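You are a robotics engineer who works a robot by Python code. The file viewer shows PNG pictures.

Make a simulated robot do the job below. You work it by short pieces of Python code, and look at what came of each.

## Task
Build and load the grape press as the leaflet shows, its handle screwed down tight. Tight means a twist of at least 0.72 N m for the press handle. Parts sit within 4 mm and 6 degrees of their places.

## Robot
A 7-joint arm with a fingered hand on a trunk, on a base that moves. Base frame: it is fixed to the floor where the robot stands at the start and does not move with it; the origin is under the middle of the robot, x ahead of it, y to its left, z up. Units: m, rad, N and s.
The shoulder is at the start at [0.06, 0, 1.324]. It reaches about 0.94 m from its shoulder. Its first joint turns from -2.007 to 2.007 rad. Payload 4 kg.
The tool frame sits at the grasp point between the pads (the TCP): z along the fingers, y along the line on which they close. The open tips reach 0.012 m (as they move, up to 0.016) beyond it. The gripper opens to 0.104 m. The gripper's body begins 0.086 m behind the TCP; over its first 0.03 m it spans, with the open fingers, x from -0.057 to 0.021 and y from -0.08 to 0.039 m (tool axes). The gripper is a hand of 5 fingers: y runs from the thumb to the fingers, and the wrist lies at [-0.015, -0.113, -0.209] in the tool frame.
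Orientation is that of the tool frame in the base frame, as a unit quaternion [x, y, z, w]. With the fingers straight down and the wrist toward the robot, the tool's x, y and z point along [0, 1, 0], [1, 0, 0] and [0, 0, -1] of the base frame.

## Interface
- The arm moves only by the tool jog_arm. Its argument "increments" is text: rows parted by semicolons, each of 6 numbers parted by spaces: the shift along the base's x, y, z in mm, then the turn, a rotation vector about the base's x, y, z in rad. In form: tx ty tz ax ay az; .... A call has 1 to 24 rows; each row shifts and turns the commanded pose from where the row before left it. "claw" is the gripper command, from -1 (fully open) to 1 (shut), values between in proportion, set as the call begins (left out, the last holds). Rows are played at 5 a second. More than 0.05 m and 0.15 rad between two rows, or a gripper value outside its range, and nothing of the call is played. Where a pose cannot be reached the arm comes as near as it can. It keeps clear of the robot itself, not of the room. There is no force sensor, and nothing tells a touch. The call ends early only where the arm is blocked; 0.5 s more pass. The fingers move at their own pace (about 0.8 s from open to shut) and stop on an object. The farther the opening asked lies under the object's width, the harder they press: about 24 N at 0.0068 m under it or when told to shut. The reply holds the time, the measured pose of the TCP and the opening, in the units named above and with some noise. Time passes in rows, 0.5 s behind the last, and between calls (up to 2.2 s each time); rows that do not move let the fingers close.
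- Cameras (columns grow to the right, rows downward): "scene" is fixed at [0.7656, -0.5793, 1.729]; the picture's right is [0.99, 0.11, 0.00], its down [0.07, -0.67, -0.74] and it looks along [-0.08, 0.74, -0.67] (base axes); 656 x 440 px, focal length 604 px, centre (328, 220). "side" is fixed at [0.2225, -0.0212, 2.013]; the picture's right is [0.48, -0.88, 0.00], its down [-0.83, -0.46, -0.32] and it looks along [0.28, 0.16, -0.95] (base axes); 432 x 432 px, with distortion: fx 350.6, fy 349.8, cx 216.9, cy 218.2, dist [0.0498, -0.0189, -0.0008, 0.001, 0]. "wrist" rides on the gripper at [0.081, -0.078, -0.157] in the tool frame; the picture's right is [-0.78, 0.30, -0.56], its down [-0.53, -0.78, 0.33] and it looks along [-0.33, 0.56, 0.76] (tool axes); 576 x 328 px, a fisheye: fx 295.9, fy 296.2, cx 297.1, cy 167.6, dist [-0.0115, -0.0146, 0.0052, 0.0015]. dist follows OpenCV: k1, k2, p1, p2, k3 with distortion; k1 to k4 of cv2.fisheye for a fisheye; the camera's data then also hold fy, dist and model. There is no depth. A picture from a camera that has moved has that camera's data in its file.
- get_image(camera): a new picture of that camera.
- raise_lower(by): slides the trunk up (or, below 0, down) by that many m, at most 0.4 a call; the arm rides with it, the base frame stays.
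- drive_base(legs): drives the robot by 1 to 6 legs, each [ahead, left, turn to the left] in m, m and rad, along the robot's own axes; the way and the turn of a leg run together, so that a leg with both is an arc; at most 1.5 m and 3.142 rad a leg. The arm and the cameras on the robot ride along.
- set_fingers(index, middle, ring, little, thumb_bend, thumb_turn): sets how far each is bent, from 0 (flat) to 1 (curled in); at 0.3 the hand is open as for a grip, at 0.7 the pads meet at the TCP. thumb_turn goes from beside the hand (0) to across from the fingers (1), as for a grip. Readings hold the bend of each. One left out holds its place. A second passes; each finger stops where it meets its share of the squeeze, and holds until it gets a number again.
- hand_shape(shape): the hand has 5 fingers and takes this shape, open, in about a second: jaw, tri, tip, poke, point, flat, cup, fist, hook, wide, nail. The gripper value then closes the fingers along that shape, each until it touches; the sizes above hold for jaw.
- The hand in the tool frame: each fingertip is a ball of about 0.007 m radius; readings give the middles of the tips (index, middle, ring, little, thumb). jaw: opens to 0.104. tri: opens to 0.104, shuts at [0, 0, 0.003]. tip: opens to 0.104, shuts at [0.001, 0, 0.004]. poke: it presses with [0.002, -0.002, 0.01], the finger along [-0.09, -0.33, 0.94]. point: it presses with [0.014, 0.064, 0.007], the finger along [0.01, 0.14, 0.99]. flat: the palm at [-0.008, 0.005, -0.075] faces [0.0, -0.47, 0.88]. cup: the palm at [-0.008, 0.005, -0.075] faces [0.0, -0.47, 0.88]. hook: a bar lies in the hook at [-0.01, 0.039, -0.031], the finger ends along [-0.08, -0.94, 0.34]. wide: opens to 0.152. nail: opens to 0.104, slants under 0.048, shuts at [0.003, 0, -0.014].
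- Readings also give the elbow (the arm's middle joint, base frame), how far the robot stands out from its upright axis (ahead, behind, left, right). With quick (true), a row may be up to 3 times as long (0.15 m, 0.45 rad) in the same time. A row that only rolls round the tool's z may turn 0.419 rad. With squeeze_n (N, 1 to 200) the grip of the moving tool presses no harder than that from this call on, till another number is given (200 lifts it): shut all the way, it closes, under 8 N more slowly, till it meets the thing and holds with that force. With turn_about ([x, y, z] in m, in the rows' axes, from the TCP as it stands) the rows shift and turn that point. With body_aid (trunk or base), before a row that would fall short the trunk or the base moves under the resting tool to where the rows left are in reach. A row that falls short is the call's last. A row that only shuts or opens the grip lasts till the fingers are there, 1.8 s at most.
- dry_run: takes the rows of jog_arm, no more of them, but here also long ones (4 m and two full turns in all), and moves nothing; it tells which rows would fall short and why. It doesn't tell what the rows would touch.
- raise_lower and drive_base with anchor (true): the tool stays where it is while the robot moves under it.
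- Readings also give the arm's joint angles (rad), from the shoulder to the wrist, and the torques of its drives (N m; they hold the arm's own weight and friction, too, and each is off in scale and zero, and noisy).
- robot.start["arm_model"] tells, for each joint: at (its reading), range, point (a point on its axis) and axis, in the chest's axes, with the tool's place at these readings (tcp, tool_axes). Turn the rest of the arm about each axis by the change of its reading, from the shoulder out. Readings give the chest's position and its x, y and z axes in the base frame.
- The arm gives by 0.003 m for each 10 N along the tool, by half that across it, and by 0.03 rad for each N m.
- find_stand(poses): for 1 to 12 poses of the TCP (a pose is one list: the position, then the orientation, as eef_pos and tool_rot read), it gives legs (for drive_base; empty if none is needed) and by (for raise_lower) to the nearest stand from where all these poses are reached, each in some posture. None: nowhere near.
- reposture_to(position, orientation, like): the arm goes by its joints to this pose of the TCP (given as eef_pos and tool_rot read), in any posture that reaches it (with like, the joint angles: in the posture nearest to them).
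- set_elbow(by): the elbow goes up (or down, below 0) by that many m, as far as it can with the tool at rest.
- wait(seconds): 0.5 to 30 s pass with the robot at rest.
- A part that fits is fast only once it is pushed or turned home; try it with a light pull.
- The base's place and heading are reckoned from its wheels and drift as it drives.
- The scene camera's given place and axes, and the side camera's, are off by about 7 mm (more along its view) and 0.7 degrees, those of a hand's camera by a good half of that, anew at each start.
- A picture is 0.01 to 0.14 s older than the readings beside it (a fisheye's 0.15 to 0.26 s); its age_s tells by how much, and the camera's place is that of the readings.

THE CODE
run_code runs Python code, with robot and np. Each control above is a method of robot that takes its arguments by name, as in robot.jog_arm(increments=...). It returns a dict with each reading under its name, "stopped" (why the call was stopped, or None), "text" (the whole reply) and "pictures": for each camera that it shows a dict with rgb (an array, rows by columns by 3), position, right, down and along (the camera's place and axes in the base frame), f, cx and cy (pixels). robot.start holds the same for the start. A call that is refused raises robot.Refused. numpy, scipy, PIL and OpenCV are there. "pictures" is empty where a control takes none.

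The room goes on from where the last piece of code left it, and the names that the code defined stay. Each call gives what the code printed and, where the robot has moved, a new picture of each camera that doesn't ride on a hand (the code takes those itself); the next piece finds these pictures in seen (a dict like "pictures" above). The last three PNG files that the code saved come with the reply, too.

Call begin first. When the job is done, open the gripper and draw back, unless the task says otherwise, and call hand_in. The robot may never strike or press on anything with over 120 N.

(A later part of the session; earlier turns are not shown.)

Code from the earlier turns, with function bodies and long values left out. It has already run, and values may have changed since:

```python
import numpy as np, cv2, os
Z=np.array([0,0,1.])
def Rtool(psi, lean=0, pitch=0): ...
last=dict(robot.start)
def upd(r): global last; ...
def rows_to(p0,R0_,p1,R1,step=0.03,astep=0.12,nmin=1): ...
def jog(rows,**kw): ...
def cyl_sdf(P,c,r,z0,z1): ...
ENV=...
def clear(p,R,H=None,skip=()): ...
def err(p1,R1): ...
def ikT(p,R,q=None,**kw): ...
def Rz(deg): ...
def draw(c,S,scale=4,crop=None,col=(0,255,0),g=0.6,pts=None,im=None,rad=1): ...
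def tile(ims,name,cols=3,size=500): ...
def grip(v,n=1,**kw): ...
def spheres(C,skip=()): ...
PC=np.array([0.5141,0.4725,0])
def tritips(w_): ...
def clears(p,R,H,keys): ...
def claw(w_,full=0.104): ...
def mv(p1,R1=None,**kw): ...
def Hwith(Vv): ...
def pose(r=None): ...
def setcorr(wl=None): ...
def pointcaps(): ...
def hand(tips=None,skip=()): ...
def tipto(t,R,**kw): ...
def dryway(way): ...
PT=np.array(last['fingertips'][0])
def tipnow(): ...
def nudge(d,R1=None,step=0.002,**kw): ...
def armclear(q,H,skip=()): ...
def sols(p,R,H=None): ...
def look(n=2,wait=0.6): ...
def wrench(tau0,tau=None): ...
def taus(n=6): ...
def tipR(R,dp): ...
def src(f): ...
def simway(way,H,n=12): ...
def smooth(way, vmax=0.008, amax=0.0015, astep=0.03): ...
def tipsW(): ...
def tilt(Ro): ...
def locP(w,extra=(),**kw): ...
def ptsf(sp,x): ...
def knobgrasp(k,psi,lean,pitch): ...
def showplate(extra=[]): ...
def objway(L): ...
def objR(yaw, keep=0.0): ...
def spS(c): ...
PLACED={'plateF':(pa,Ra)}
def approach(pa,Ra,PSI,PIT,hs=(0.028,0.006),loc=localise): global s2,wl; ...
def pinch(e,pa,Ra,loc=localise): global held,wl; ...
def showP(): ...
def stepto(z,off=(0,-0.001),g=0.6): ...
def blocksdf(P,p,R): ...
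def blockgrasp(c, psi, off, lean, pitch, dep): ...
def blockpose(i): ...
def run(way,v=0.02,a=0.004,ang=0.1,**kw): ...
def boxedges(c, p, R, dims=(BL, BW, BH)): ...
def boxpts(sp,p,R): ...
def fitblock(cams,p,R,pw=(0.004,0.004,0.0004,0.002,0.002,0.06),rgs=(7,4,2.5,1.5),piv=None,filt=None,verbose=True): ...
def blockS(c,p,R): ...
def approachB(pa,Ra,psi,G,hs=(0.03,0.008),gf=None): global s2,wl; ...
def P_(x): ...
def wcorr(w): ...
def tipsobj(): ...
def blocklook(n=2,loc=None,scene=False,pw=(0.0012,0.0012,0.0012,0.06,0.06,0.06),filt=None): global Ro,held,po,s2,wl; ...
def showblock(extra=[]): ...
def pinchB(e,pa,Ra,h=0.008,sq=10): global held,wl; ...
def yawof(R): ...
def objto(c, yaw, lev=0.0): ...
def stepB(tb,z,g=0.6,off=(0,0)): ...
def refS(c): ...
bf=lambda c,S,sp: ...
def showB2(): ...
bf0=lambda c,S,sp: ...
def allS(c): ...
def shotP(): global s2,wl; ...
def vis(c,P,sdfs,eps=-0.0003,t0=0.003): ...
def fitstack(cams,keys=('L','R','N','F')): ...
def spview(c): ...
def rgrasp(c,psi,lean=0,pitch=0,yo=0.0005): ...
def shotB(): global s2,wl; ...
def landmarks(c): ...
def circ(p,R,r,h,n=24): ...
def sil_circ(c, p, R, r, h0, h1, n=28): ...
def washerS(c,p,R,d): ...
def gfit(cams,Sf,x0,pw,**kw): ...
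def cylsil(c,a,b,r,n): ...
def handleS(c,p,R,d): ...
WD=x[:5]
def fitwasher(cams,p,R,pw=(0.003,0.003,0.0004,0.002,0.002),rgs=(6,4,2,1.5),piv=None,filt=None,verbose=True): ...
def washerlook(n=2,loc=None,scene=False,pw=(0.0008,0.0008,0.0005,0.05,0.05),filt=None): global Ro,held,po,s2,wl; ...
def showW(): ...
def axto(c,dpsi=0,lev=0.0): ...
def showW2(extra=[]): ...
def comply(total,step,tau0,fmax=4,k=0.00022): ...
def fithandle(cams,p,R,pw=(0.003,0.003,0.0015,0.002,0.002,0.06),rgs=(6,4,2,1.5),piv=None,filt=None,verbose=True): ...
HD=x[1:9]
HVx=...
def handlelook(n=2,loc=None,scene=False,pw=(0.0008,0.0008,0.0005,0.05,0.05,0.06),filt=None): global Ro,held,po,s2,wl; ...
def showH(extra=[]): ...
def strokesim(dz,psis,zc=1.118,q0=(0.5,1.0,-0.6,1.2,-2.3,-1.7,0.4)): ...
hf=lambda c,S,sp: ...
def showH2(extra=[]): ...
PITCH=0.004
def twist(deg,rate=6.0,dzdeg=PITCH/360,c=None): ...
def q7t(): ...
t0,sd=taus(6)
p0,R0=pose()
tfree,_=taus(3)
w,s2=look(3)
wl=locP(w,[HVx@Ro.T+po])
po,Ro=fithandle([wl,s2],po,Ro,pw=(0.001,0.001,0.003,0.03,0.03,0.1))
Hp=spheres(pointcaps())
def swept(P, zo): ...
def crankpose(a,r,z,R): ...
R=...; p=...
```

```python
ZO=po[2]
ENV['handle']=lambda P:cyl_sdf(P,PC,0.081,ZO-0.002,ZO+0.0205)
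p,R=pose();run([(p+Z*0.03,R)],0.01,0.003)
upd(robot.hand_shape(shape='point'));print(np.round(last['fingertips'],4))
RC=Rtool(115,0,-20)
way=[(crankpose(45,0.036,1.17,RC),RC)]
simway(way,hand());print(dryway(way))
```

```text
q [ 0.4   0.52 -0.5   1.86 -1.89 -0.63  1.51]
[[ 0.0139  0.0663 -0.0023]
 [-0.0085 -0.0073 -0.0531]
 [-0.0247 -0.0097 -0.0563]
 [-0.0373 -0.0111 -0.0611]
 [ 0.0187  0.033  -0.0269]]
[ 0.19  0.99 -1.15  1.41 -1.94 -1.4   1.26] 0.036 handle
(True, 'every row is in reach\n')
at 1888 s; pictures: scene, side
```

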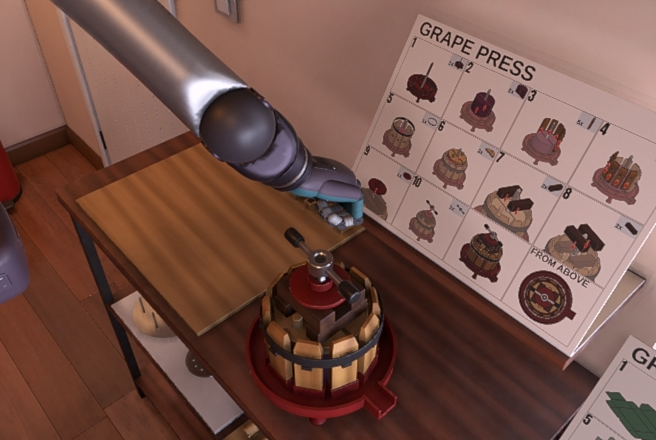

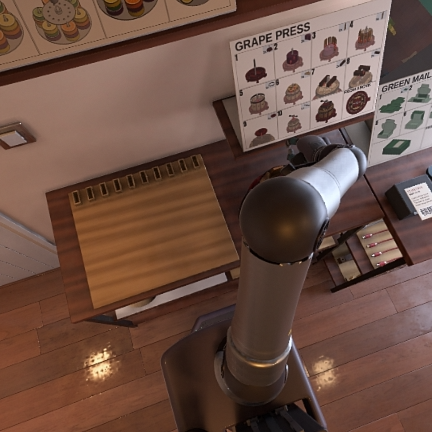

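```python
run(way,0.012,0.003,0.06)
def handlefit(pw=(0.0008,0.0008,0.004,0.01,0.01,0.15),yaw=None,z=None,n=3,rgs=(6,4,2,1.5),show=True,extra=[]):
    global wl,s2,po,Ro,ZO
    y=yawof(Ro) if yaw is None else yaw;p_=np.r_[PC[0]+0.0005,PC[1]+0.0003,po[2] if z is None else z];R_=Rz(y)
    w,s2=look(n);wl=locP(w,[HVx@R_.T+p_]);setcorr(wl)
    a=fithandle([wl],p_,R_,pw=pw,rgs=rgs,verbose=False);b=fithandle([s2],p_,R_,pw=pw,rgs=rgs,verbose=False)
    po,Ro=fithandle([wl,s2],p_,R_,pw=pw,rgs=rgs);ZO=po[2]
    for k,(p1,R1) in (('wrist',a),('scene',b),('both',(po,Ro))): print(k,p1.round(4),tilt(R1),round(yawof(R1),1))
    if show:
        S=np.vstack([handleS(wl,po,Ro,HD),spS(wl),washerS(wl,*PLACED['washer'],WD)[:36]])
        tile([draw(wl,S,3,(100,40,460,328)),draw(s2,np.vstack([handleS(s2,po,Ro,HD),spS(s2)]),8,(250,200,395,340))],'a.png',2,900)
handlefit();print(tipnow(),np.round(last['fingertips'][0],4))
```

```text
q [ 0.47  0.74 -0.57  1.42 -2.39 -1.12  1.45]
loc {'shelf': (9, 0.13), 'seated': (35, 0.41), 'rim': (56, 0.1)} hand shift [ 0.1 -0.5 -0.3]
fit [(72, 0.37), (85, 0.55)]
wrist [0.5148 0.4727 1.106 ] [ 0.1 -0.7] -5.2
scene [0.5141 0.4725 1.1056] [-0.9 -0.2] -5.1
both [0.5148 0.4726 1.1061] [-0.7 -0.8] -5.4
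[0.5406 0.4959 1.1685] [0.0139 0.063  0.    ]
at 1892 s; pictures: scene, side, a.png
```

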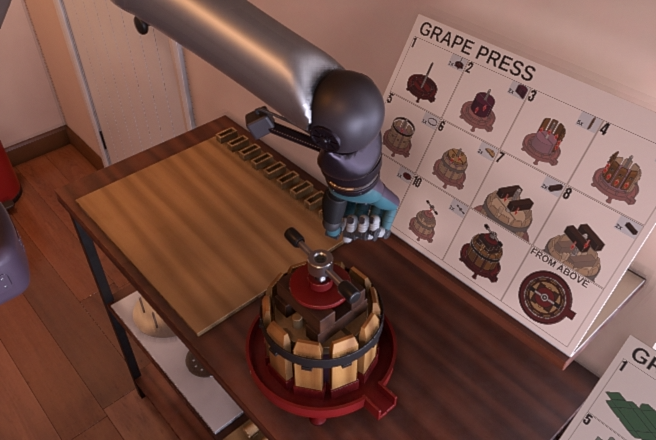

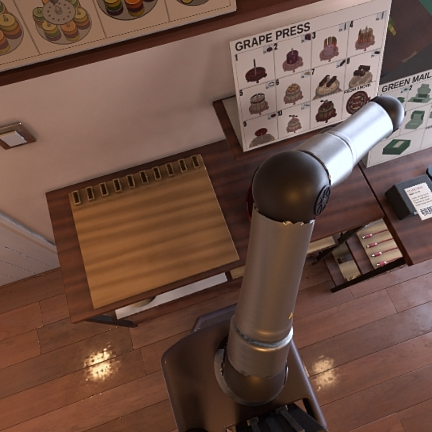

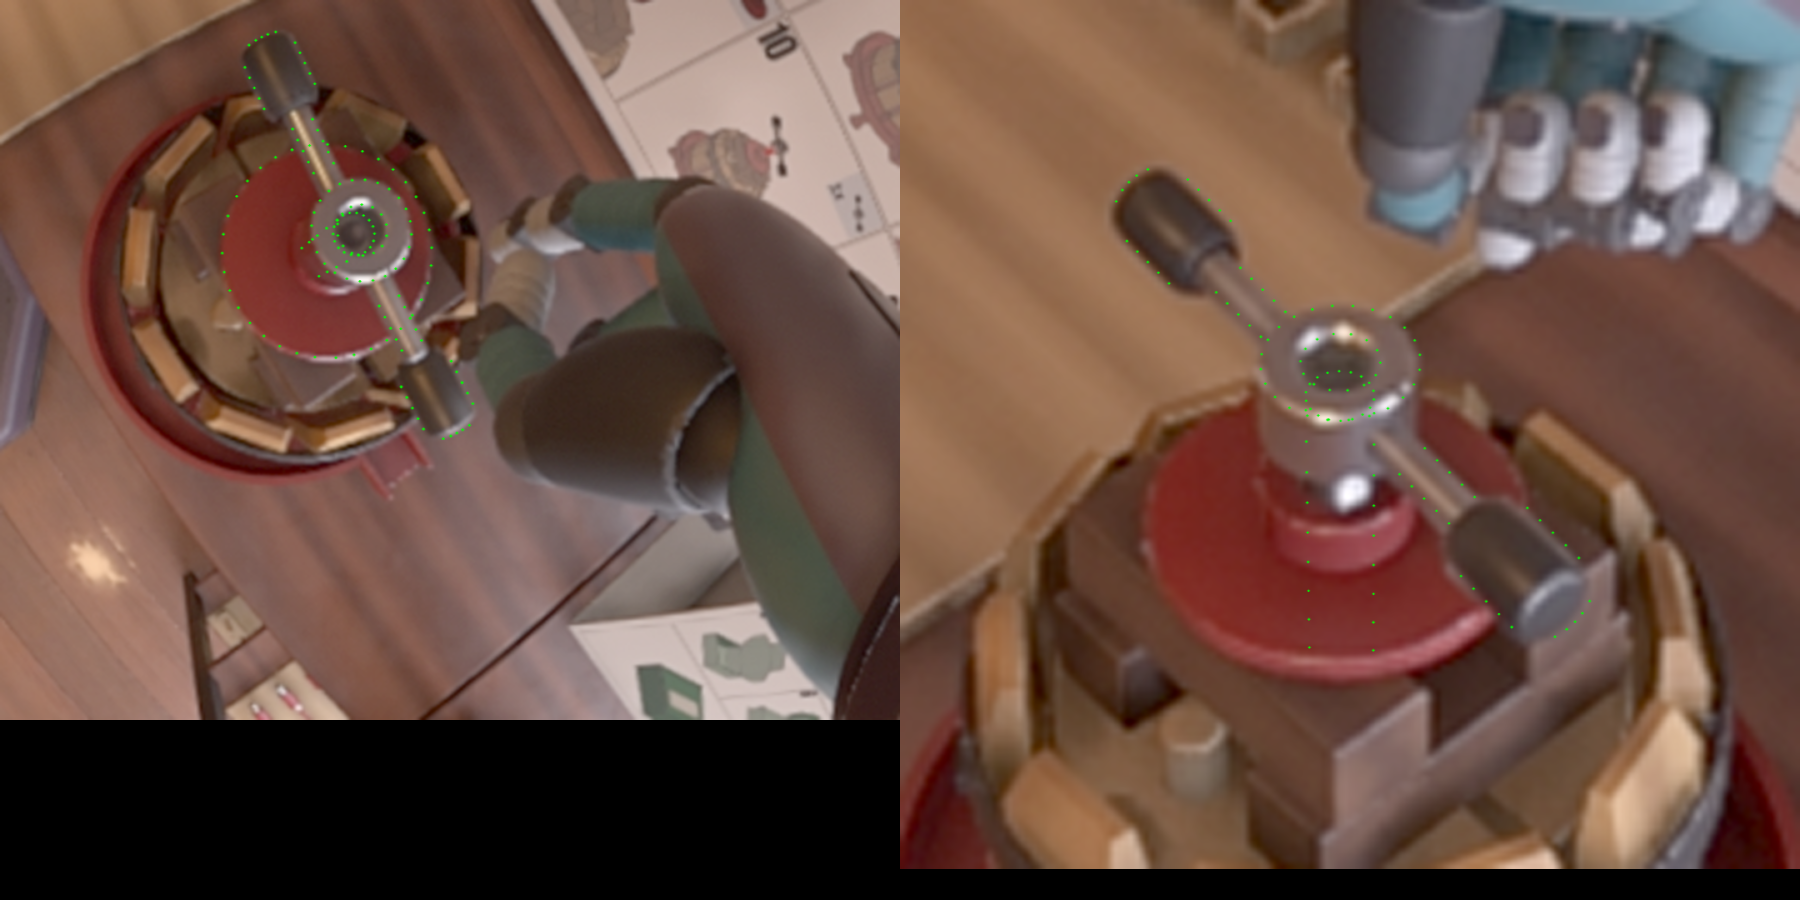

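```python
PCH=np.array([0.5146,0.4726])
def crankpose(a,r,z,R): return np.array([PCH[0]+r*np.cos(np.radians(a)),PCH[1]+r*np.sin(np.radians(a)),z])-R@np.array([0.0143,0.063,0.0])
CA=45.0;CZ=ZO+0.0098-0.003;CR=0.036
way=[(crankpose(CA,CR,CZ+0.02,RC),RC),(crankpose(CA,CR,CZ,RC),RC)]+[(crankpose(CA-d,CR,CZ,RC),RC) for d in range(30,361,30)]
print(dryway(way))
run(way[:1],0.008,0.002);ta,_=taus(2)
run(way[1:2],0.004,0.002);tb,_=taus(2);print(wrench(ta,tb).round(1),tipnow().round(4))
CL=[]
def crank(deg,step=30,sub=7.5,sink=True,fmax=None,ref=None,nt=1):
    global CA,CZ
    done=0
    while done<deg-1e-6:
        d=min(step,deg-done);n=int(np.ceil(d/sub));p,R=pose();rows=[]
        for k in range(1,n+1):
            p1=crankpose(CA-d*k/n,CR,CZ-(PITCH*d*k/n/360 if sink else 0),RC);rows+=rows_to(p,R,p1,RC,9,9,1);p,R=p1,RC
        r=jog(rows);CA-=d;CZ-=PITCH*d/360 if sink else 0;done+=d
        t,_=taus(nt);tp=tipnow();a=np.degrees(np.arctan2(tp[1]-PCH[1],tp[0]-PCH[0]));lag=(a-CA+180)%360-180
        tg=np.array([np.sin(np.radians(CA)),-np.cos(np.radians(CA)),0])
        Fp=wrench(CL[-1]['t'],t) if CL else np.zeros(3)
        old=[c for c in CL if abs(c['a']-360-CA)<0.1];Fo=wrench(old[-1]['t'],t) if old else None
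        CL.append(dict(a=CA,z=CZ,t=t,q=np.array(last['joint angles']),tip=tp,ft=np.array(last['fingertips'][0])))
        print(round(CA),'lag',round(lag,1),'r',round(np.hypot(*(tp[:2]-PCH))*1000,1),'z',round(tp[2],4),'dF',Fp.round(1),'tang',round(-Fp@tg,1),'vs last turn',None if Fo is None else (Fo.round(1),round(-Fo@tg,1)),'q',CL[-1]['q'].round(2),'tip',(CL[-1]['ft']*1000).round(1))
        if r.get('stopped'): print(r['text']);return False
        if fmax and (-(Fo if Fo is not None else Fp)@tg>fmax): print('force');return False
    return True
CL.append(dict(a=CA,z=CZ,t=tb,q=np.array(last['joint angles'])))
crank(120,15,fmax=8)
handlefit(yaw=CA-19,z=ZO-0.001)
```

```text
(True, 'every row is in reach\n')
q [ 0.48  0.79 -0.56  1.44 -2.35 -1.06  1.41]
q [ 0.48  0.83 -0.55  1.44 -2.32 -1.03  1.39]
[ 0.1  0.2 -0.2] [0.5421 0.4981 1.1121]
30 lag 1.0 r 38.2 z 1.1127 dF [-0.1 -0.1  0.4] tang -0.1 vs last turn None q [ 0.5   0.83 -0.55  1.45 -2.32 -1.03  1.37] tip [13.9 63.   0. ]
15 lag 1.0 r 34.2 z 1.113 dF [0.2 0.1 0.2] tang 0.0 vs last turn None q [ 0.52  0.82 -0.55  1.47 -2.32 -1.03  1.33] tip [13.9 63.   0. ]
0 lag 5.7 r 34.4 z 1.1139 dF [-0.7  3.5 -0. ] tang 3.5 vs last turn None q [ 0.52  0.81 -0.56  1.49 -2.31 -1.03  1.32] tip [13.9 64.4 -1.9]
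-15 lag -0.8 r 40.6 z 1.1129 dF [ 1.4 -1.1  1.6] tang -0.7 vs last turn None q [ 0.55  0.79 -0.54  1.51 -2.33 -1.01  1.31] tip [12.6 60.8  0.9]
-30 lag 1.8 r 38.4 z 1.1113 dF [ 1.9 -0.5  0.3] tang 0.5 vs last turn None q [ 0.55  0.77 -0.54  1.55 -2.33 -1.    1.28] tip [14.6 63.3 -0.4]
-45 lag -3.5 r 37.0 z 1.1135 dF [ 0.5 -0.  -1.9] tang 0.3 vs last turn None q [ 0.53  0.75 -0.54  1.59 -2.34 -0.99  1.27] tip [14.1 61.  -0.6]
-60 lag 0.9 r 38.5 z 1.1119 dF [ 0.  -0.2  2.4] tang -0.1 vs last turn None q [ 0.53  0.74 -0.55  1.62 -2.33 -0.98  1.26] tip [13.8 62.7  0.3]
-75 lag 0.3 r 37.2 z 1.1106 dF [ 0.8 -0.4  1.3] tang 0.6 vs last turn None q [ 0.51  0.72 -0.55  1.66 -2.33 -0.96  1.26] tip [13.8 61.6  0.9]
loc {'shelf': (14, 0.05), 'seated': (47, 0.61), 'rim': (41, 0.16)} hand shift [1.2 0.3 0.6]
fit [(60, 0.35), (16, 0.36)]
wrist [0.5142 0.4735 1.1029] [0.  0.4] -91.1
scene [0.5147 0.4729 1.1071] [-0.  -0.1] -93.1
both [0.5141 0.4731 1.1036] [0.  0.6] -91.1
at 1910 s; pictures: scene, side, a.png
```

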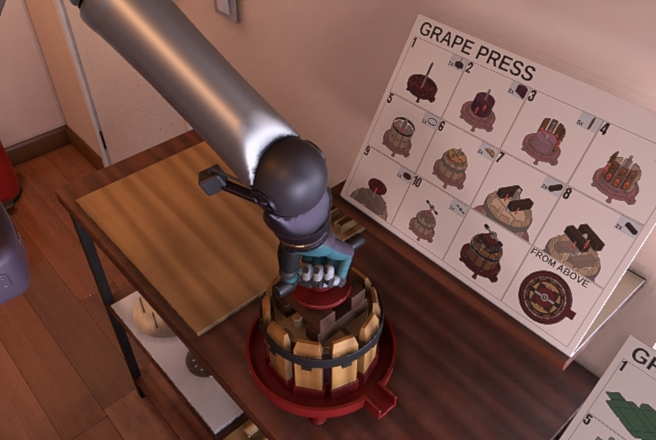

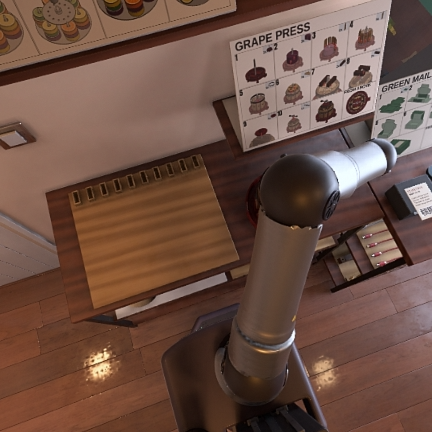

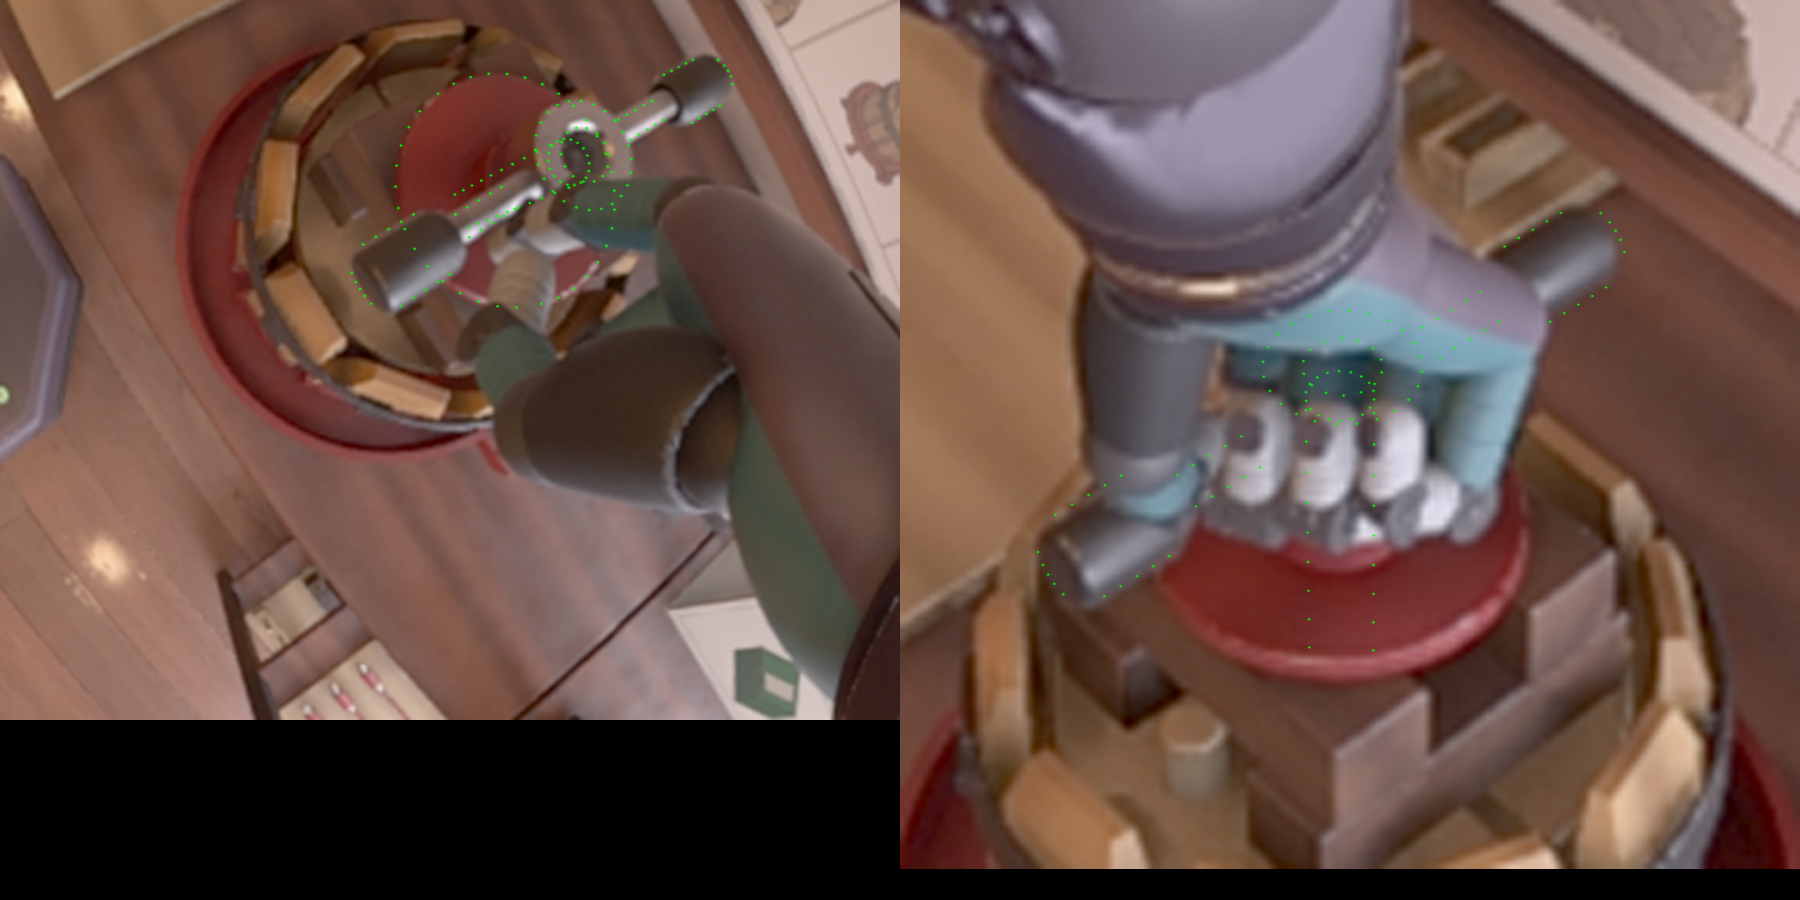

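```python
crank(285,15,fmax=8)
handlefit(yaw=CA-17,z=ZO-0.002)
```

```text
-90 lag -0.7 r 36.2 z 1.1119 dF [-0.1 -0.8 -0.4] tang -0.1 vs last turn None q [ 0.49  0.7  -0.55  1.69 -2.32 -0.94  1.25] tip [14.  61.7  0.2]
-105 lag 2.9 r 38.3 z 1.1143 dF [-0.4 -1.1 -0.4] tang -0.1 vs last turn None q [ 0.47  0.68 -0.55  1.72 -2.32 -0.92  1.26] tip [14.3 60.7 -0.7]
-120 lag 1.0 r 37.2 z 1.1077 dF [-0.5 -1.3  0.6] tang 0.2 vs last turn None q [ 0.46  0.68 -0.55  1.73 -2.31 -0.91  1.26] tip [14.  62.2  1.5]
-135 lag 4.5 r 36.2 z 1.1109 dF [ 0.  -1.2 -2.3] tang 0.9 vs last turn None q [ 0.43  0.67 -0.55  1.74 -2.32 -0.91  1.29] tip [14.5 61.4 -0.3]
-150 lag -2.5 r 37.6 z 1.1133 dF [-1.7 -0.2  1.7] tang -0.7 vs last turn None q [ 0.41  0.67 -0.55  1.73 -2.32 -0.91  1.31] tip [14.1 62.6 -0.5]
-165 lag 3.1 r 35.2 z 1.1108 dF [-1.2 -1.   2.9] tang 0.7 vs last turn None q [ 0.41  0.68 -0.54  1.72 -2.31 -0.9   1.31] tip [14.  62.1 -0.5]
-180 lag 1.2 r 34.9 z 1.1092 dF [-0.2 -0.  -2.8] tang 0.0 vs last turn None q [ 0.38  0.7  -0.55  1.7  -2.31 -0.9   1.35] tip [13.3 62.9  0.4]
-195 lag -3.2 r 37.9 z 1.1116 dF [-1.7  0.4  0.5] tang 0.0 vs last turn None q [ 0.4   0.71 -0.51  1.66 -2.33 -0.91  1.38] tip [14.3 64.  -0.7]
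-210 lag 0.1 r 38.2 z 1.1093 dF [-0.8 -0.2  1.1] tang 0.6 vs last turn None q [ 0.4   0.72 -0.51  1.64 -2.33 -0.91  1.39] tip [13.5 62.8 -0.2]
-225 lag -1.8 r 35.2 z 1.1104 dF [-1.3  1.2 -2.6] tang 0.1 vs last turn None q [ 0.4   0.74 -0.52  1.6  -2.33 -0.92  1.41] tip [13.6 63.6 -0.6]
-240 lag 1.7 r 35.8 z 1.1103 dF [ 0.1 -0.   0.1] tang -0.1 vs last turn None q [ 0.41  0.77 -0.52  1.56 -2.33 -0.95  1.41] tip [14.3 61.9 -0.6]
-255 lag -1.5 r 36.7 z 1.1085 dF [-0.4  1.  -0.7] tang 0.2 vs last turn None q [ 0.42  0.79 -0.52  1.53 -2.33 -0.96  1.42] tip [13.8 64.4  0.2]
-270 lag -0.3 r 36.8 z 1.1095 dF [-0.1  0.9 -0.5] tang 0.1 vs last turn None q [ 0.44  0.8  -0.52  1.5  -2.32 -0.98  1.41] tip [13.8 63.4  0. ]
-285 lag 1.3 r 38.5 z 1.1083 dF [ 0.1  0.7 -0.1] tang 0.1 vs last turn None q [ 0.46  0.82 -0.52  1.48 -2.33 -0.99  1.4 ] tip [14.  63.6 -0.4]
-300 lag -0.1 r 37.1 z 1.1102 dF [ 0.4  1.2 -0.6] tang 0.2 vs last turn None q [ 0.48  0.82 -0.53  1.46 -2.33 -1.    1.4 ] tip [13.8 63.8 -0.4]
-315 lag 1.3 r 36.9 z 1.1079 dF [0.3 0.5 0.8] tang 0.2 vs last turn (array([-3.1,  1.9,  1.1]), np.float64(3.6)) q [ 0.49  0.83 -0.53  1.46 -2.32 -1.01  1.38] tip [13.6 63.5 -0.3]
-330 lag -0.6 r 38.7 z 1.111 dF [ 1.4  0.3 -1. ] tang -0.5 vs last turn (array([-1.6,  2.3, -0.3]), np.float64(2.8)) q [ 0.51  0.83 -0.54  1.45 -2.33 -1.02  1.36] tip [12.8 61.9  0.3]
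-345 lag -1.1 r 37.2 z 1.1095 dF [0.8 1.1 1.9] tang 0.8 vs last turn (array([-1. ,  3.4,  1.4]), np.float64(3.5)) q [ 0.52  0.82 -0.54  1.47 -2.32 -1.02  1.34] tip [13.1 62.6 -0.1]
-360 lag 0.3 r 37.8 z 1.1076 dF [ 0.7  0.  -1.2] tang 0.0 vs last turn (array([ 0.4, -0. ,  0.2]), np.float64(-0.0)) q [ 0.53  0.82 -0.54  1.49 -2.31 -1.02  1.31] tip [14.4 62.2  0.4]
loc {'shelf': (12, 0.08), 'seated': (44, 0.64), 'rim': (50, 0.12)} hand shift [ 0.1 -1.3  0.6]
fit [(51, 0.42), (36, 0.22)]
wrist [0.5142 0.4719 1.1016] [ 0.1 -0.2] -15.0
scene [0.5139 0.4721 1.1005] [-0.5 -0. ] -14.9
both [0.5144 0.472  1.1013] [-0.5 -0.1] -15.1
at 1939 s; pictures: scene, side, a.png
```

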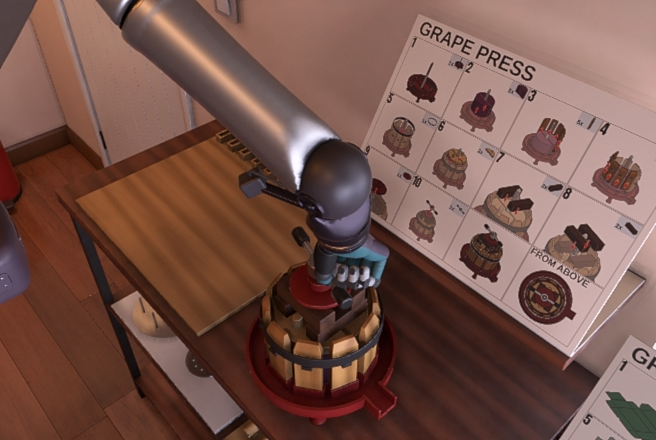

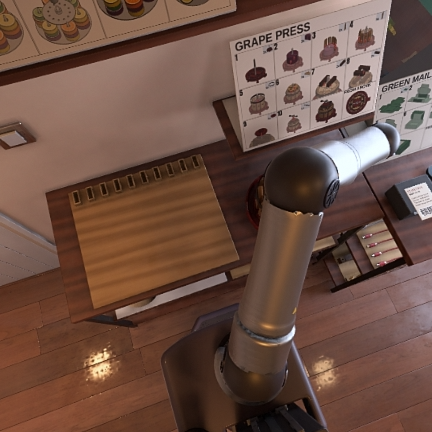

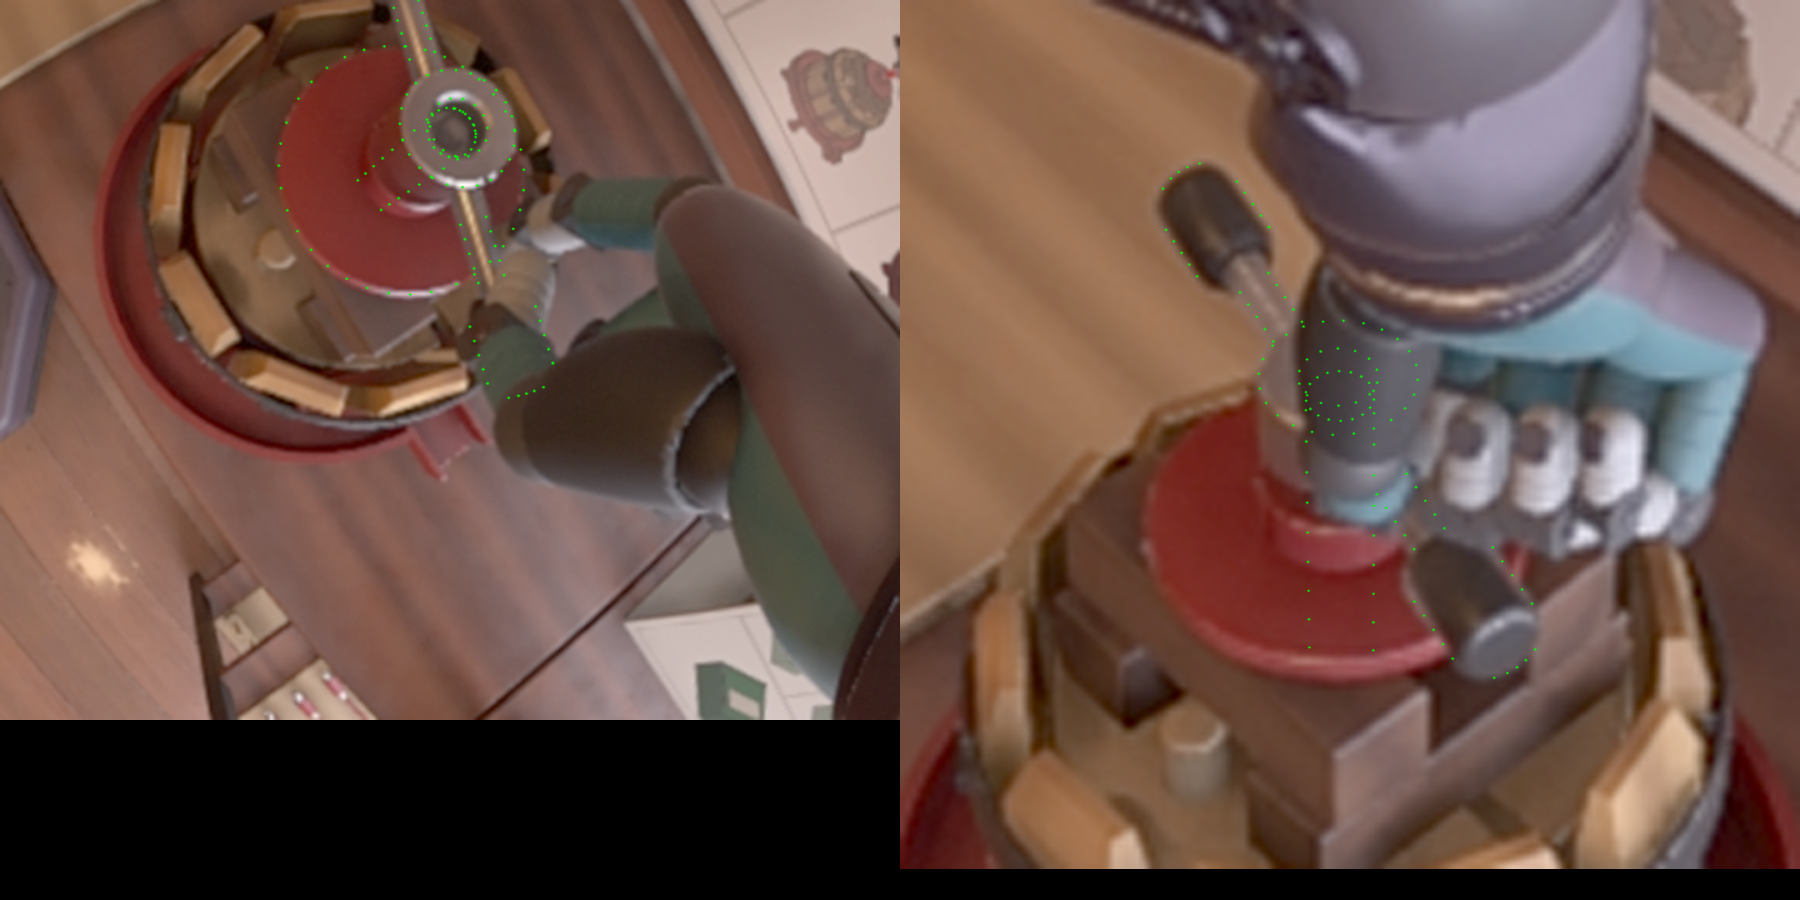

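```python
PITCH=0.0047;CZ=ZO+0.0098-0.0033
crank(360,15,fmax=3)
handlefit(yaw=CA-16,z=ZO-0.0045)
```

```text
-375 lag -0.5 r 36.5 z 1.1079 dF [ 0.6  0.2 -0.7] tang 0.3 vs last turn (array([-0.4,  1.2, -2.1]), np.float64(1.1)) q [ 0.53  0.81 -0.55  1.51 -2.32 -1.01  1.31] tip [13.8 62.8  0.4]
-390 lag 0.4 r 37.8 z 1.1068 dF [ 1.  -0.7  0.6] tang -0.1 vs last turn (array([-1.2,  1.1, -1.9]), np.float64(0.3)) q [ 0.53  0.79 -0.55  1.55 -2.31 -0.99  1.27] tip [13.1 62.3 -0.2]
-405 lag 0.5 r 38.8 z 1.1074 dF [ 1.  -0.2 -0.2] tang 0.5 vs last turn (array([-0.7,  0.9, -0.2]), np.float64(0.1)) q [ 0.54  0.77 -0.55  1.59 -2.31 -0.98  1.25] tip [14.4 62.1  0.1]
-420 lag -0.2 r 37.0 z 1.1075 dF [ 1.3 -1.4  0.9] tang 0.4 vs last turn (array([ 0.5, -0.4, -1.7]), np.float64(0.3)) q [ 0.53  0.74 -0.53  1.62 -2.33 -0.96  1.26] tip [14.4 62.1  0.1]
-435 lag -0.1 r 37.8 z 1.1059 dF [ 0.5 -0.5  1.8] tang 0.4 vs last turn (array([ 0.2, -0.5, -1.3]), np.float64(0.1)) q [ 0.52  0.72 -0.53  1.66 -2.32 -0.94  1.25] tip [14.3 61.8  1.2]
-450 lag 2.0 r 35.6 z 1.1085 dF [ 0.1 -0.7 -0.5] tang 0.1 vs last turn (array([ 0.4, -0.3, -1.4]), np.float64(0.4)) q [ 0.5   0.71 -0.53  1.69 -2.31 -0.93  1.25] tip [13.8 62.9 -0.3]
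-465 lag 0.4 r 37.7 z 1.1039 dF [-0.3 -0.7  0.1] tang -0.1 vs last turn (array([ 0.5,  0. , -1. ]), np.float64(0.5)) q [ 0.48  0.7  -0.53  1.72 -2.31 -0.91  1.25] tip [14.2 61.8  0. ]
-480 lag 1.7 r 37.1 z 1.1063 dF [-0.2 -1.7 -3.1] tang 0.7 vs last turn (array([ 0.8, -0.3, -4.7]), np.float64(0.9)) q [ 0.46  0.69 -0.54  1.72 -2.32 -0.9   1.27] tip [14.  62.8  0. ]
-495 lag -0.4 r 38.0 z 1.1047 dF [ 0.3 -0.7  2.6] tang 0.7 vs last turn (array([1.1, 0.2, 0.2]), np.float64(0.7)) q [ 0.44  0.68 -0.53  1.74 -2.31 -0.89  1.28] tip [14.8 63.4  0.7]
-510 lag -0.7 r 35.5 z 1.107 dF [-2.5 -1.1 -0.1] tang -0.3 vs last turn (array([ 0.3, -0.7, -1.7]), np.float64(0.7)) q [ 0.42  0.69 -0.53  1.73 -2.31 -0.89  1.3 ] tip [14.3 62.3 -0.4]
-525 lag 0.7 r 36.3 z 1.1056 dF [-0.6 -0.4  0.3] tang 0.2 vs last turn (array([ 0.9, -0.1, -4.3]), np.float64(0.3)) q [ 0.41  0.7  -0.53  1.71 -2.31 -0.9   1.33] tip [14.3 62.3 -0.4]
-540 lag -3.6 r 37.2 z 1.1074 dF [-1.7  0.9  1.7] tang -0.9 vs last turn (array([-0.6,  0.9,  0.2]), np.float64(-0.9)) q [ 0.39  0.7  -0.53  1.7  -2.3  -0.89  1.34] tip [14.  64.2  0. ]
-555 lag -2.2 r 36.2 z 1.1044 dF [-1.6  0.2  1.1] tang 0.3 vs last turn (array([-0.6,  0.5,  0.9]), np.float64(-0.4)) q [ 0.39  0.72 -0.53  1.67 -2.3  -0.9   1.36] tip [13.9 63.   0.4]
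-570 lag 3.5 r 34.1 z 1.1056 dF [ 0.  -0.6 -2.1] tang 0.5 vs last turn (array([ 0.3,  0.1, -2.2]), np.float64(-0.2)) q [ 0.39  0.74 -0.53  1.64 -2.31 -0.92  1.37] tip [12.2 62.2 -0.3]
-585 lag -3.5 r 37.5 z 1.1047 dF [-1.   1.1 -0.8] tang -0.0 vs last turn (array([ 0.6, -0.1, -0.3]), np.float64(-0.4)) q [ 0.4   0.76 -0.52  1.59 -2.32 -0.93  1.41] tip [13.7 64.3 -0.5]
-600 lag 0.3 r 37.0 z 1.1047 dF [-0.6  0.4 -0. ] tang 0.3 vs last turn (array([-0.1,  0.4, -0.5]), np.float64(-0.1)) q [ 0.41  0.78 -0.52  1.56 -2.32 -0.94  1.41] tip [14.4 62.1  0. ]
-615 lag 0.3 r 36.0 z 1.1058 dF [-0.1  0.8 -1.9] tang -0.1 vs last turn (array([ 0.2,  0.2, -1.6]), np.float64(-0.2)) q [ 0.43  0.8  -0.52  1.53 -2.31 -0.96  1.4 ] tip [13.5 63.  -0.2]
-630 lag -3.0 r 37.3 z 1.1041 dF [0.1 1.1 0.3] tang -0.1 vs last turn (array([ 0.4,  0.4, -0.8]), np.float64(-0.4)) q [ 0.44  0.82 -0.52  1.49 -2.32 -0.98  1.41] tip [13.1 63.1 -0.1]
-645 lag 0.8 r 36.1 z 1.1045 dF [ 0.4  1.5 -0.7] tang -0.0 vs last turn (array([ 0.7,  1.2, -1.4]), np.float64(-0.3)) q [ 0.46  0.83 -0.53  1.47 -2.32 -0.99  1.4 ] tip [13.8 63.1 -0.4]
-660 lag -2.4 r 38.1 z 1.1055 dF [ 0.3 -0.4  0.2] tang -0.5 vs last turn (array([ 0.6, -0.3, -0.5]), np.float64(-0.7)) q [ 0.48  0.84 -0.52  1.46 -2.31 -1.    1.37] tip [12.9 61.6 -0.7]
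-675 lag -0.2 r 37.8 z 1.1049 dF [0.9 1.4 0.6] tang 0.4 vs last turn (array([ 1.2,  0.5, -0.7]), np.float64(-0.4)) q [ 0.49  0.84 -0.53  1.45 -2.31 -1.01  1.37] tip [14.4 63.4 -0.9]
-690 lag -3.0 r 38.1 z 1.1037 dF [ 0.5  0.3 -1.2] tang -0.0 vs last turn (array([ 0.3,  0.5, -0.9]), np.float64(0.3)) q [ 0.5   0.84 -0.54  1.46 -2.31 -1.01  1.35] tip [12.  61.2 -0.2]
-705 lag 0.1 r 36.0 z 1.1037 dF [ 0.4  0.3 -0.1] tang 0.2 vs last turn (array([-0.1, -0.3, -2.9]), np.float64(-0.2)) q [ 0.52  0.83 -0.54  1.47 -2.31 -1.01  1.33] tip [14.  62.8 -0.1]
-720 lag 1.4 r 38.3 z 1.1037 dF [0.8 0.1 1. ] tang 0.1 vs last turn (array([-0.1, -0.2, -0.7]), np.float64(-0.2)) q [ 0.54  0.82 -0.52  1.48 -2.33 -1.    1.32] tip [13.2 62.2  0. ]
loc {'shelf': (12, 0.05), 'seated': (50, 0.57), 'rim': (50, 0.15)} hand shift [-0.  -2.3  0.9]
fit [(52, 0.41), (43, 0.23)]
wrist [0.5142 0.472  1.0975] [-0.1 -0.1] -13.8
scene [0.5141 0.472  1.0958] [ 0.4 -0.2] -13.6
both [0.5142 0.4721 1.0968] [-0.3  0.1] -13.6
at 1975 s; pictures: scene, side, a.png
```

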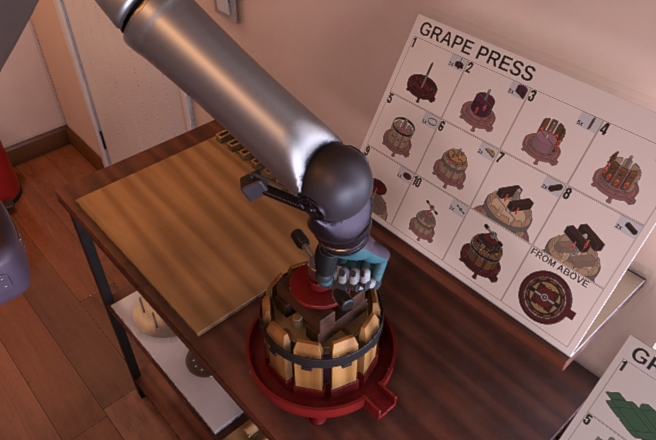

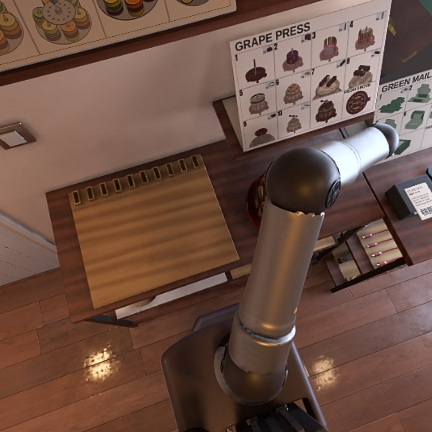

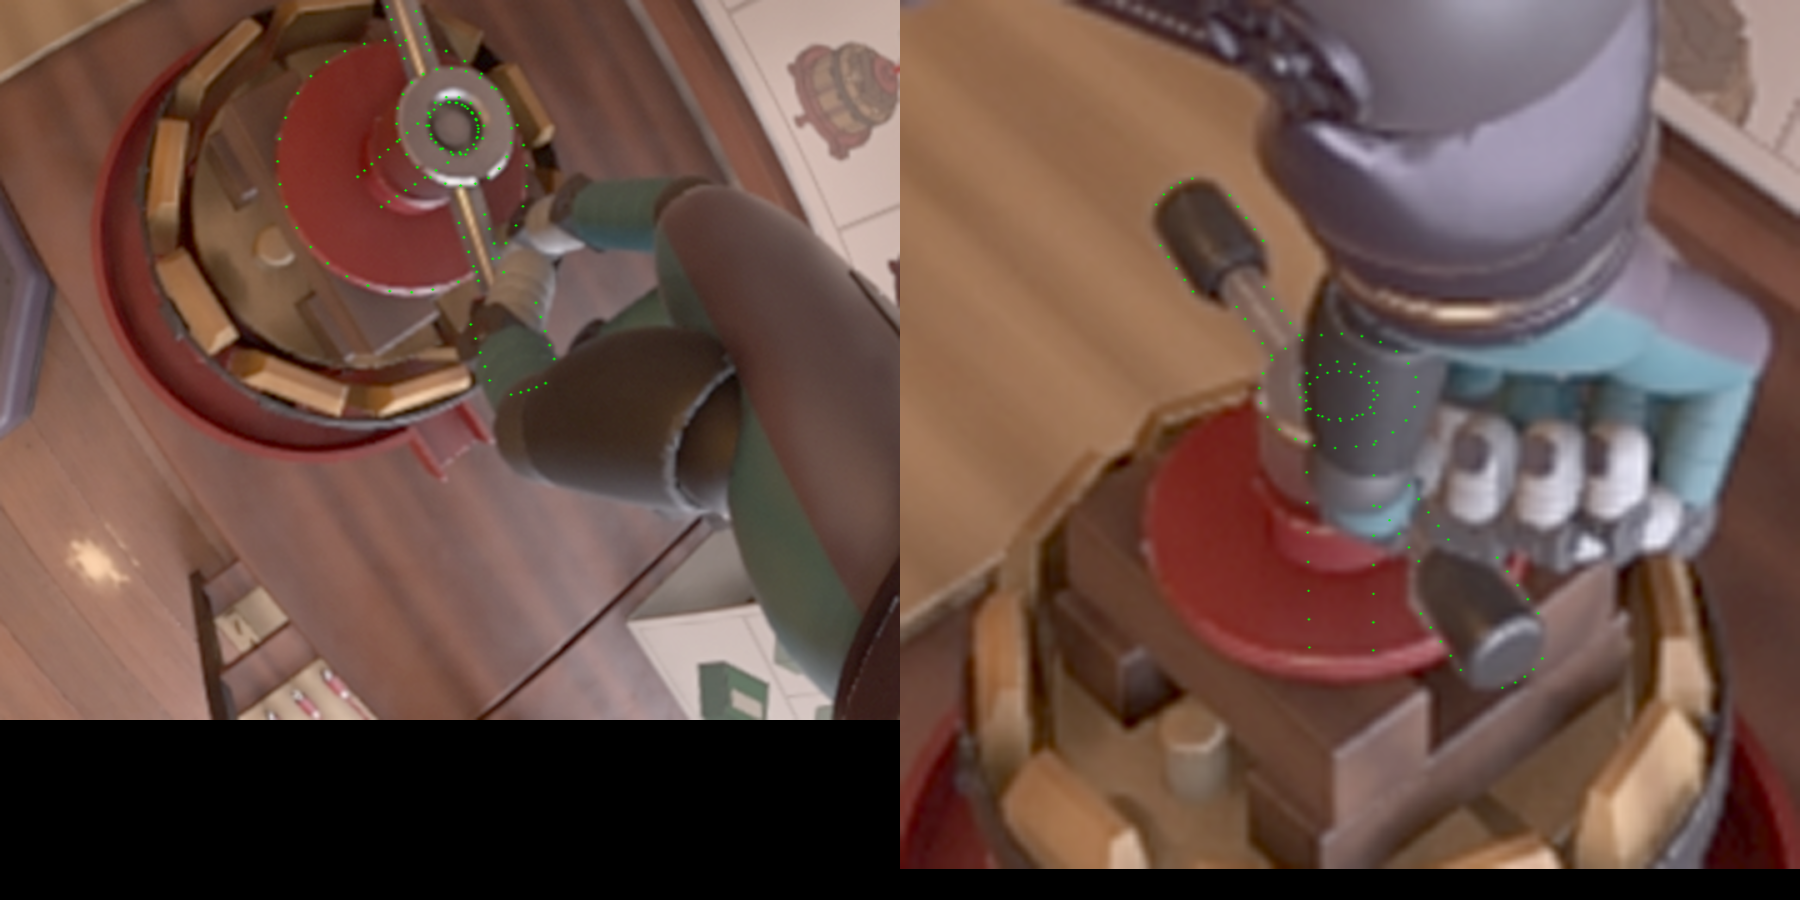

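```python
def tref(a):
    A=np.array([c['a'] for c in CL if c['a']<=-15]);Tt=np.array([c['t'] for c in CL if c['a']<=-15]);Qq=np.array([c['q'] for c in CL if c['a']<=-15])
    f=lambda a:np.c_[np.ones_like(a),np.cos(np.radians(a)),np.sin(np.radians(a)),np.cos(np.radians(2*a)),np.sin(np.radians(2*a)),a/360]
    k=np.linalg.lstsq(f(A),Tt,rcond=None)[0];return (f(np.array([float(a)]))@k)[0]
CL2=[]
def crank2(deg,step=5,fmax=2.5,sink=True):
    global CA,CZ
    for i in range(int(round(deg/step))):
        p,R=pose();CA-=step;CZ-=PITCH*step/360 if sink else 0
        r=jog(rows_to(p,R,crankpose(CA,CR,CZ,RC),RC,9,9,1))
        tp=tipnow();a=np.degrees(np.arctan2(tp[1]-PCH[1],tp[0]-PCH[0]));lag=(a-CA+180)%360-180
        tg=np.array([np.sin(np.radians(CA)),-np.cos(np.radians(CA)),0]);F=wrench(tref(CA));ft=-F@tg
        if ft>fmax*0.7: F=wrench(tref(CA),taus(3)[0]);ft=-F@tg
        CL2.append((CA,round(lag,1),round(ft,1),F.round(1),round(tp[2],4),np.array(last['joint angles'])))
        if r.get('stopped') or ft>fmax or np.linalg.norm(F)>8: print('stop');break
    print([(c[0],float(c[1]),float(c[2])) for c in CL2[-(i+1):]]);print(CL2[-1])
PITCH=0.0046;CZ=ZO+0.0098-0.0033
crank2(240)
handlefit(yaw=CA-15,z=ZO-0.003)
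```

```text
[(-725.0, -1.7, -0.2), (-730.0, -2.0, -0.2), (-735.0, 1.5, -0.6), (-740.0, 0.3, -0.3), (-745.0, -0.6, 0.3), (-750.0, 1.8, -0.1), (-755.0, -2.4, 0.3), (-760.0, -1.2, -0.6), (-765.0, 3.5, -0.7), (-770.0, -3.1, -0.3), (-775.0, 2.4, -0.7), (-780.0, 2.7, -0.4), (-785.0, 0.6, 0.2), (-790.0, 1.6, 0.5), (-795.0, 1.2, 0.4), (-800.0, 1.8, 0.6), (-805.0, -1.8, 0.0), (-810.0, 2.4, -0.3), (-815.0, 1.2, -0.4), (-820.0, -2.5, -0.3), (-825.0, 0.3, -0.2), (-830.0, -0.1, -0.0), (-835.0, 2.1, 0.1), (-840.0, -2.0, 0.1), (-845.0, 1.1, 0.3), (-850.0, 0.4, -0.1), (-855.0, 5.3, 0.5), (-860.0, 2.3, 0.5), (-865.0, -1.5, 0.7), (-870.0, 1.6, 1.4), (-875.0, 4.3, 1.3), (-880.0, -0.2, 1.3), (-885.0, -0.5, 0.6), (-890.0, -1.2, 0.3), (-895.0, -2.5, 0.6), (-900.0, -5.6, 0.3), (-905.0, 0.3, -0.1), (-910.0, 4.3, 0.7), (-915.0, -0.0, 0.6), (-920.0, 2.5, 0.8), (-925.0, -1.8, 0.6), (-930.0, -2.3, 0.4), (-935.0, -1.3, -0.1), (-940.0, 1.1, -0.0), (-945.0, -2.9, 0.6), (-950.0, -1.7, 0.2), (-955.0, 1.9, -0.1), (-960.0, 2.8, 0.3)]
(-960.0, np.float64(2.8), np.float64(0.3), array([-0. , -0.5,  1. ]), np.float64(1.0996), array([ 0.403,  0.794, -0.525,  1.557, -2.307, -0.934,  1.401]))
loc {'shelf': (7, 0.24), 'seated': (52, 0.52), 'rim': (48, 0.43)} hand shift [-2.9 -1.3  2.8]
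fit [(19, 0.39), (41, 0.32)]
wrist [0.5155 0.4729 1.0928] [-0.1  0.3] 105.1
scene [0.5144 0.4723 1.0928] [-0.  -0.2] 103.8
both [0.5151 0.4717 1.0938] [-0.  0.] 104.8
at 2011 s; pictures: scene, side, a.png
```

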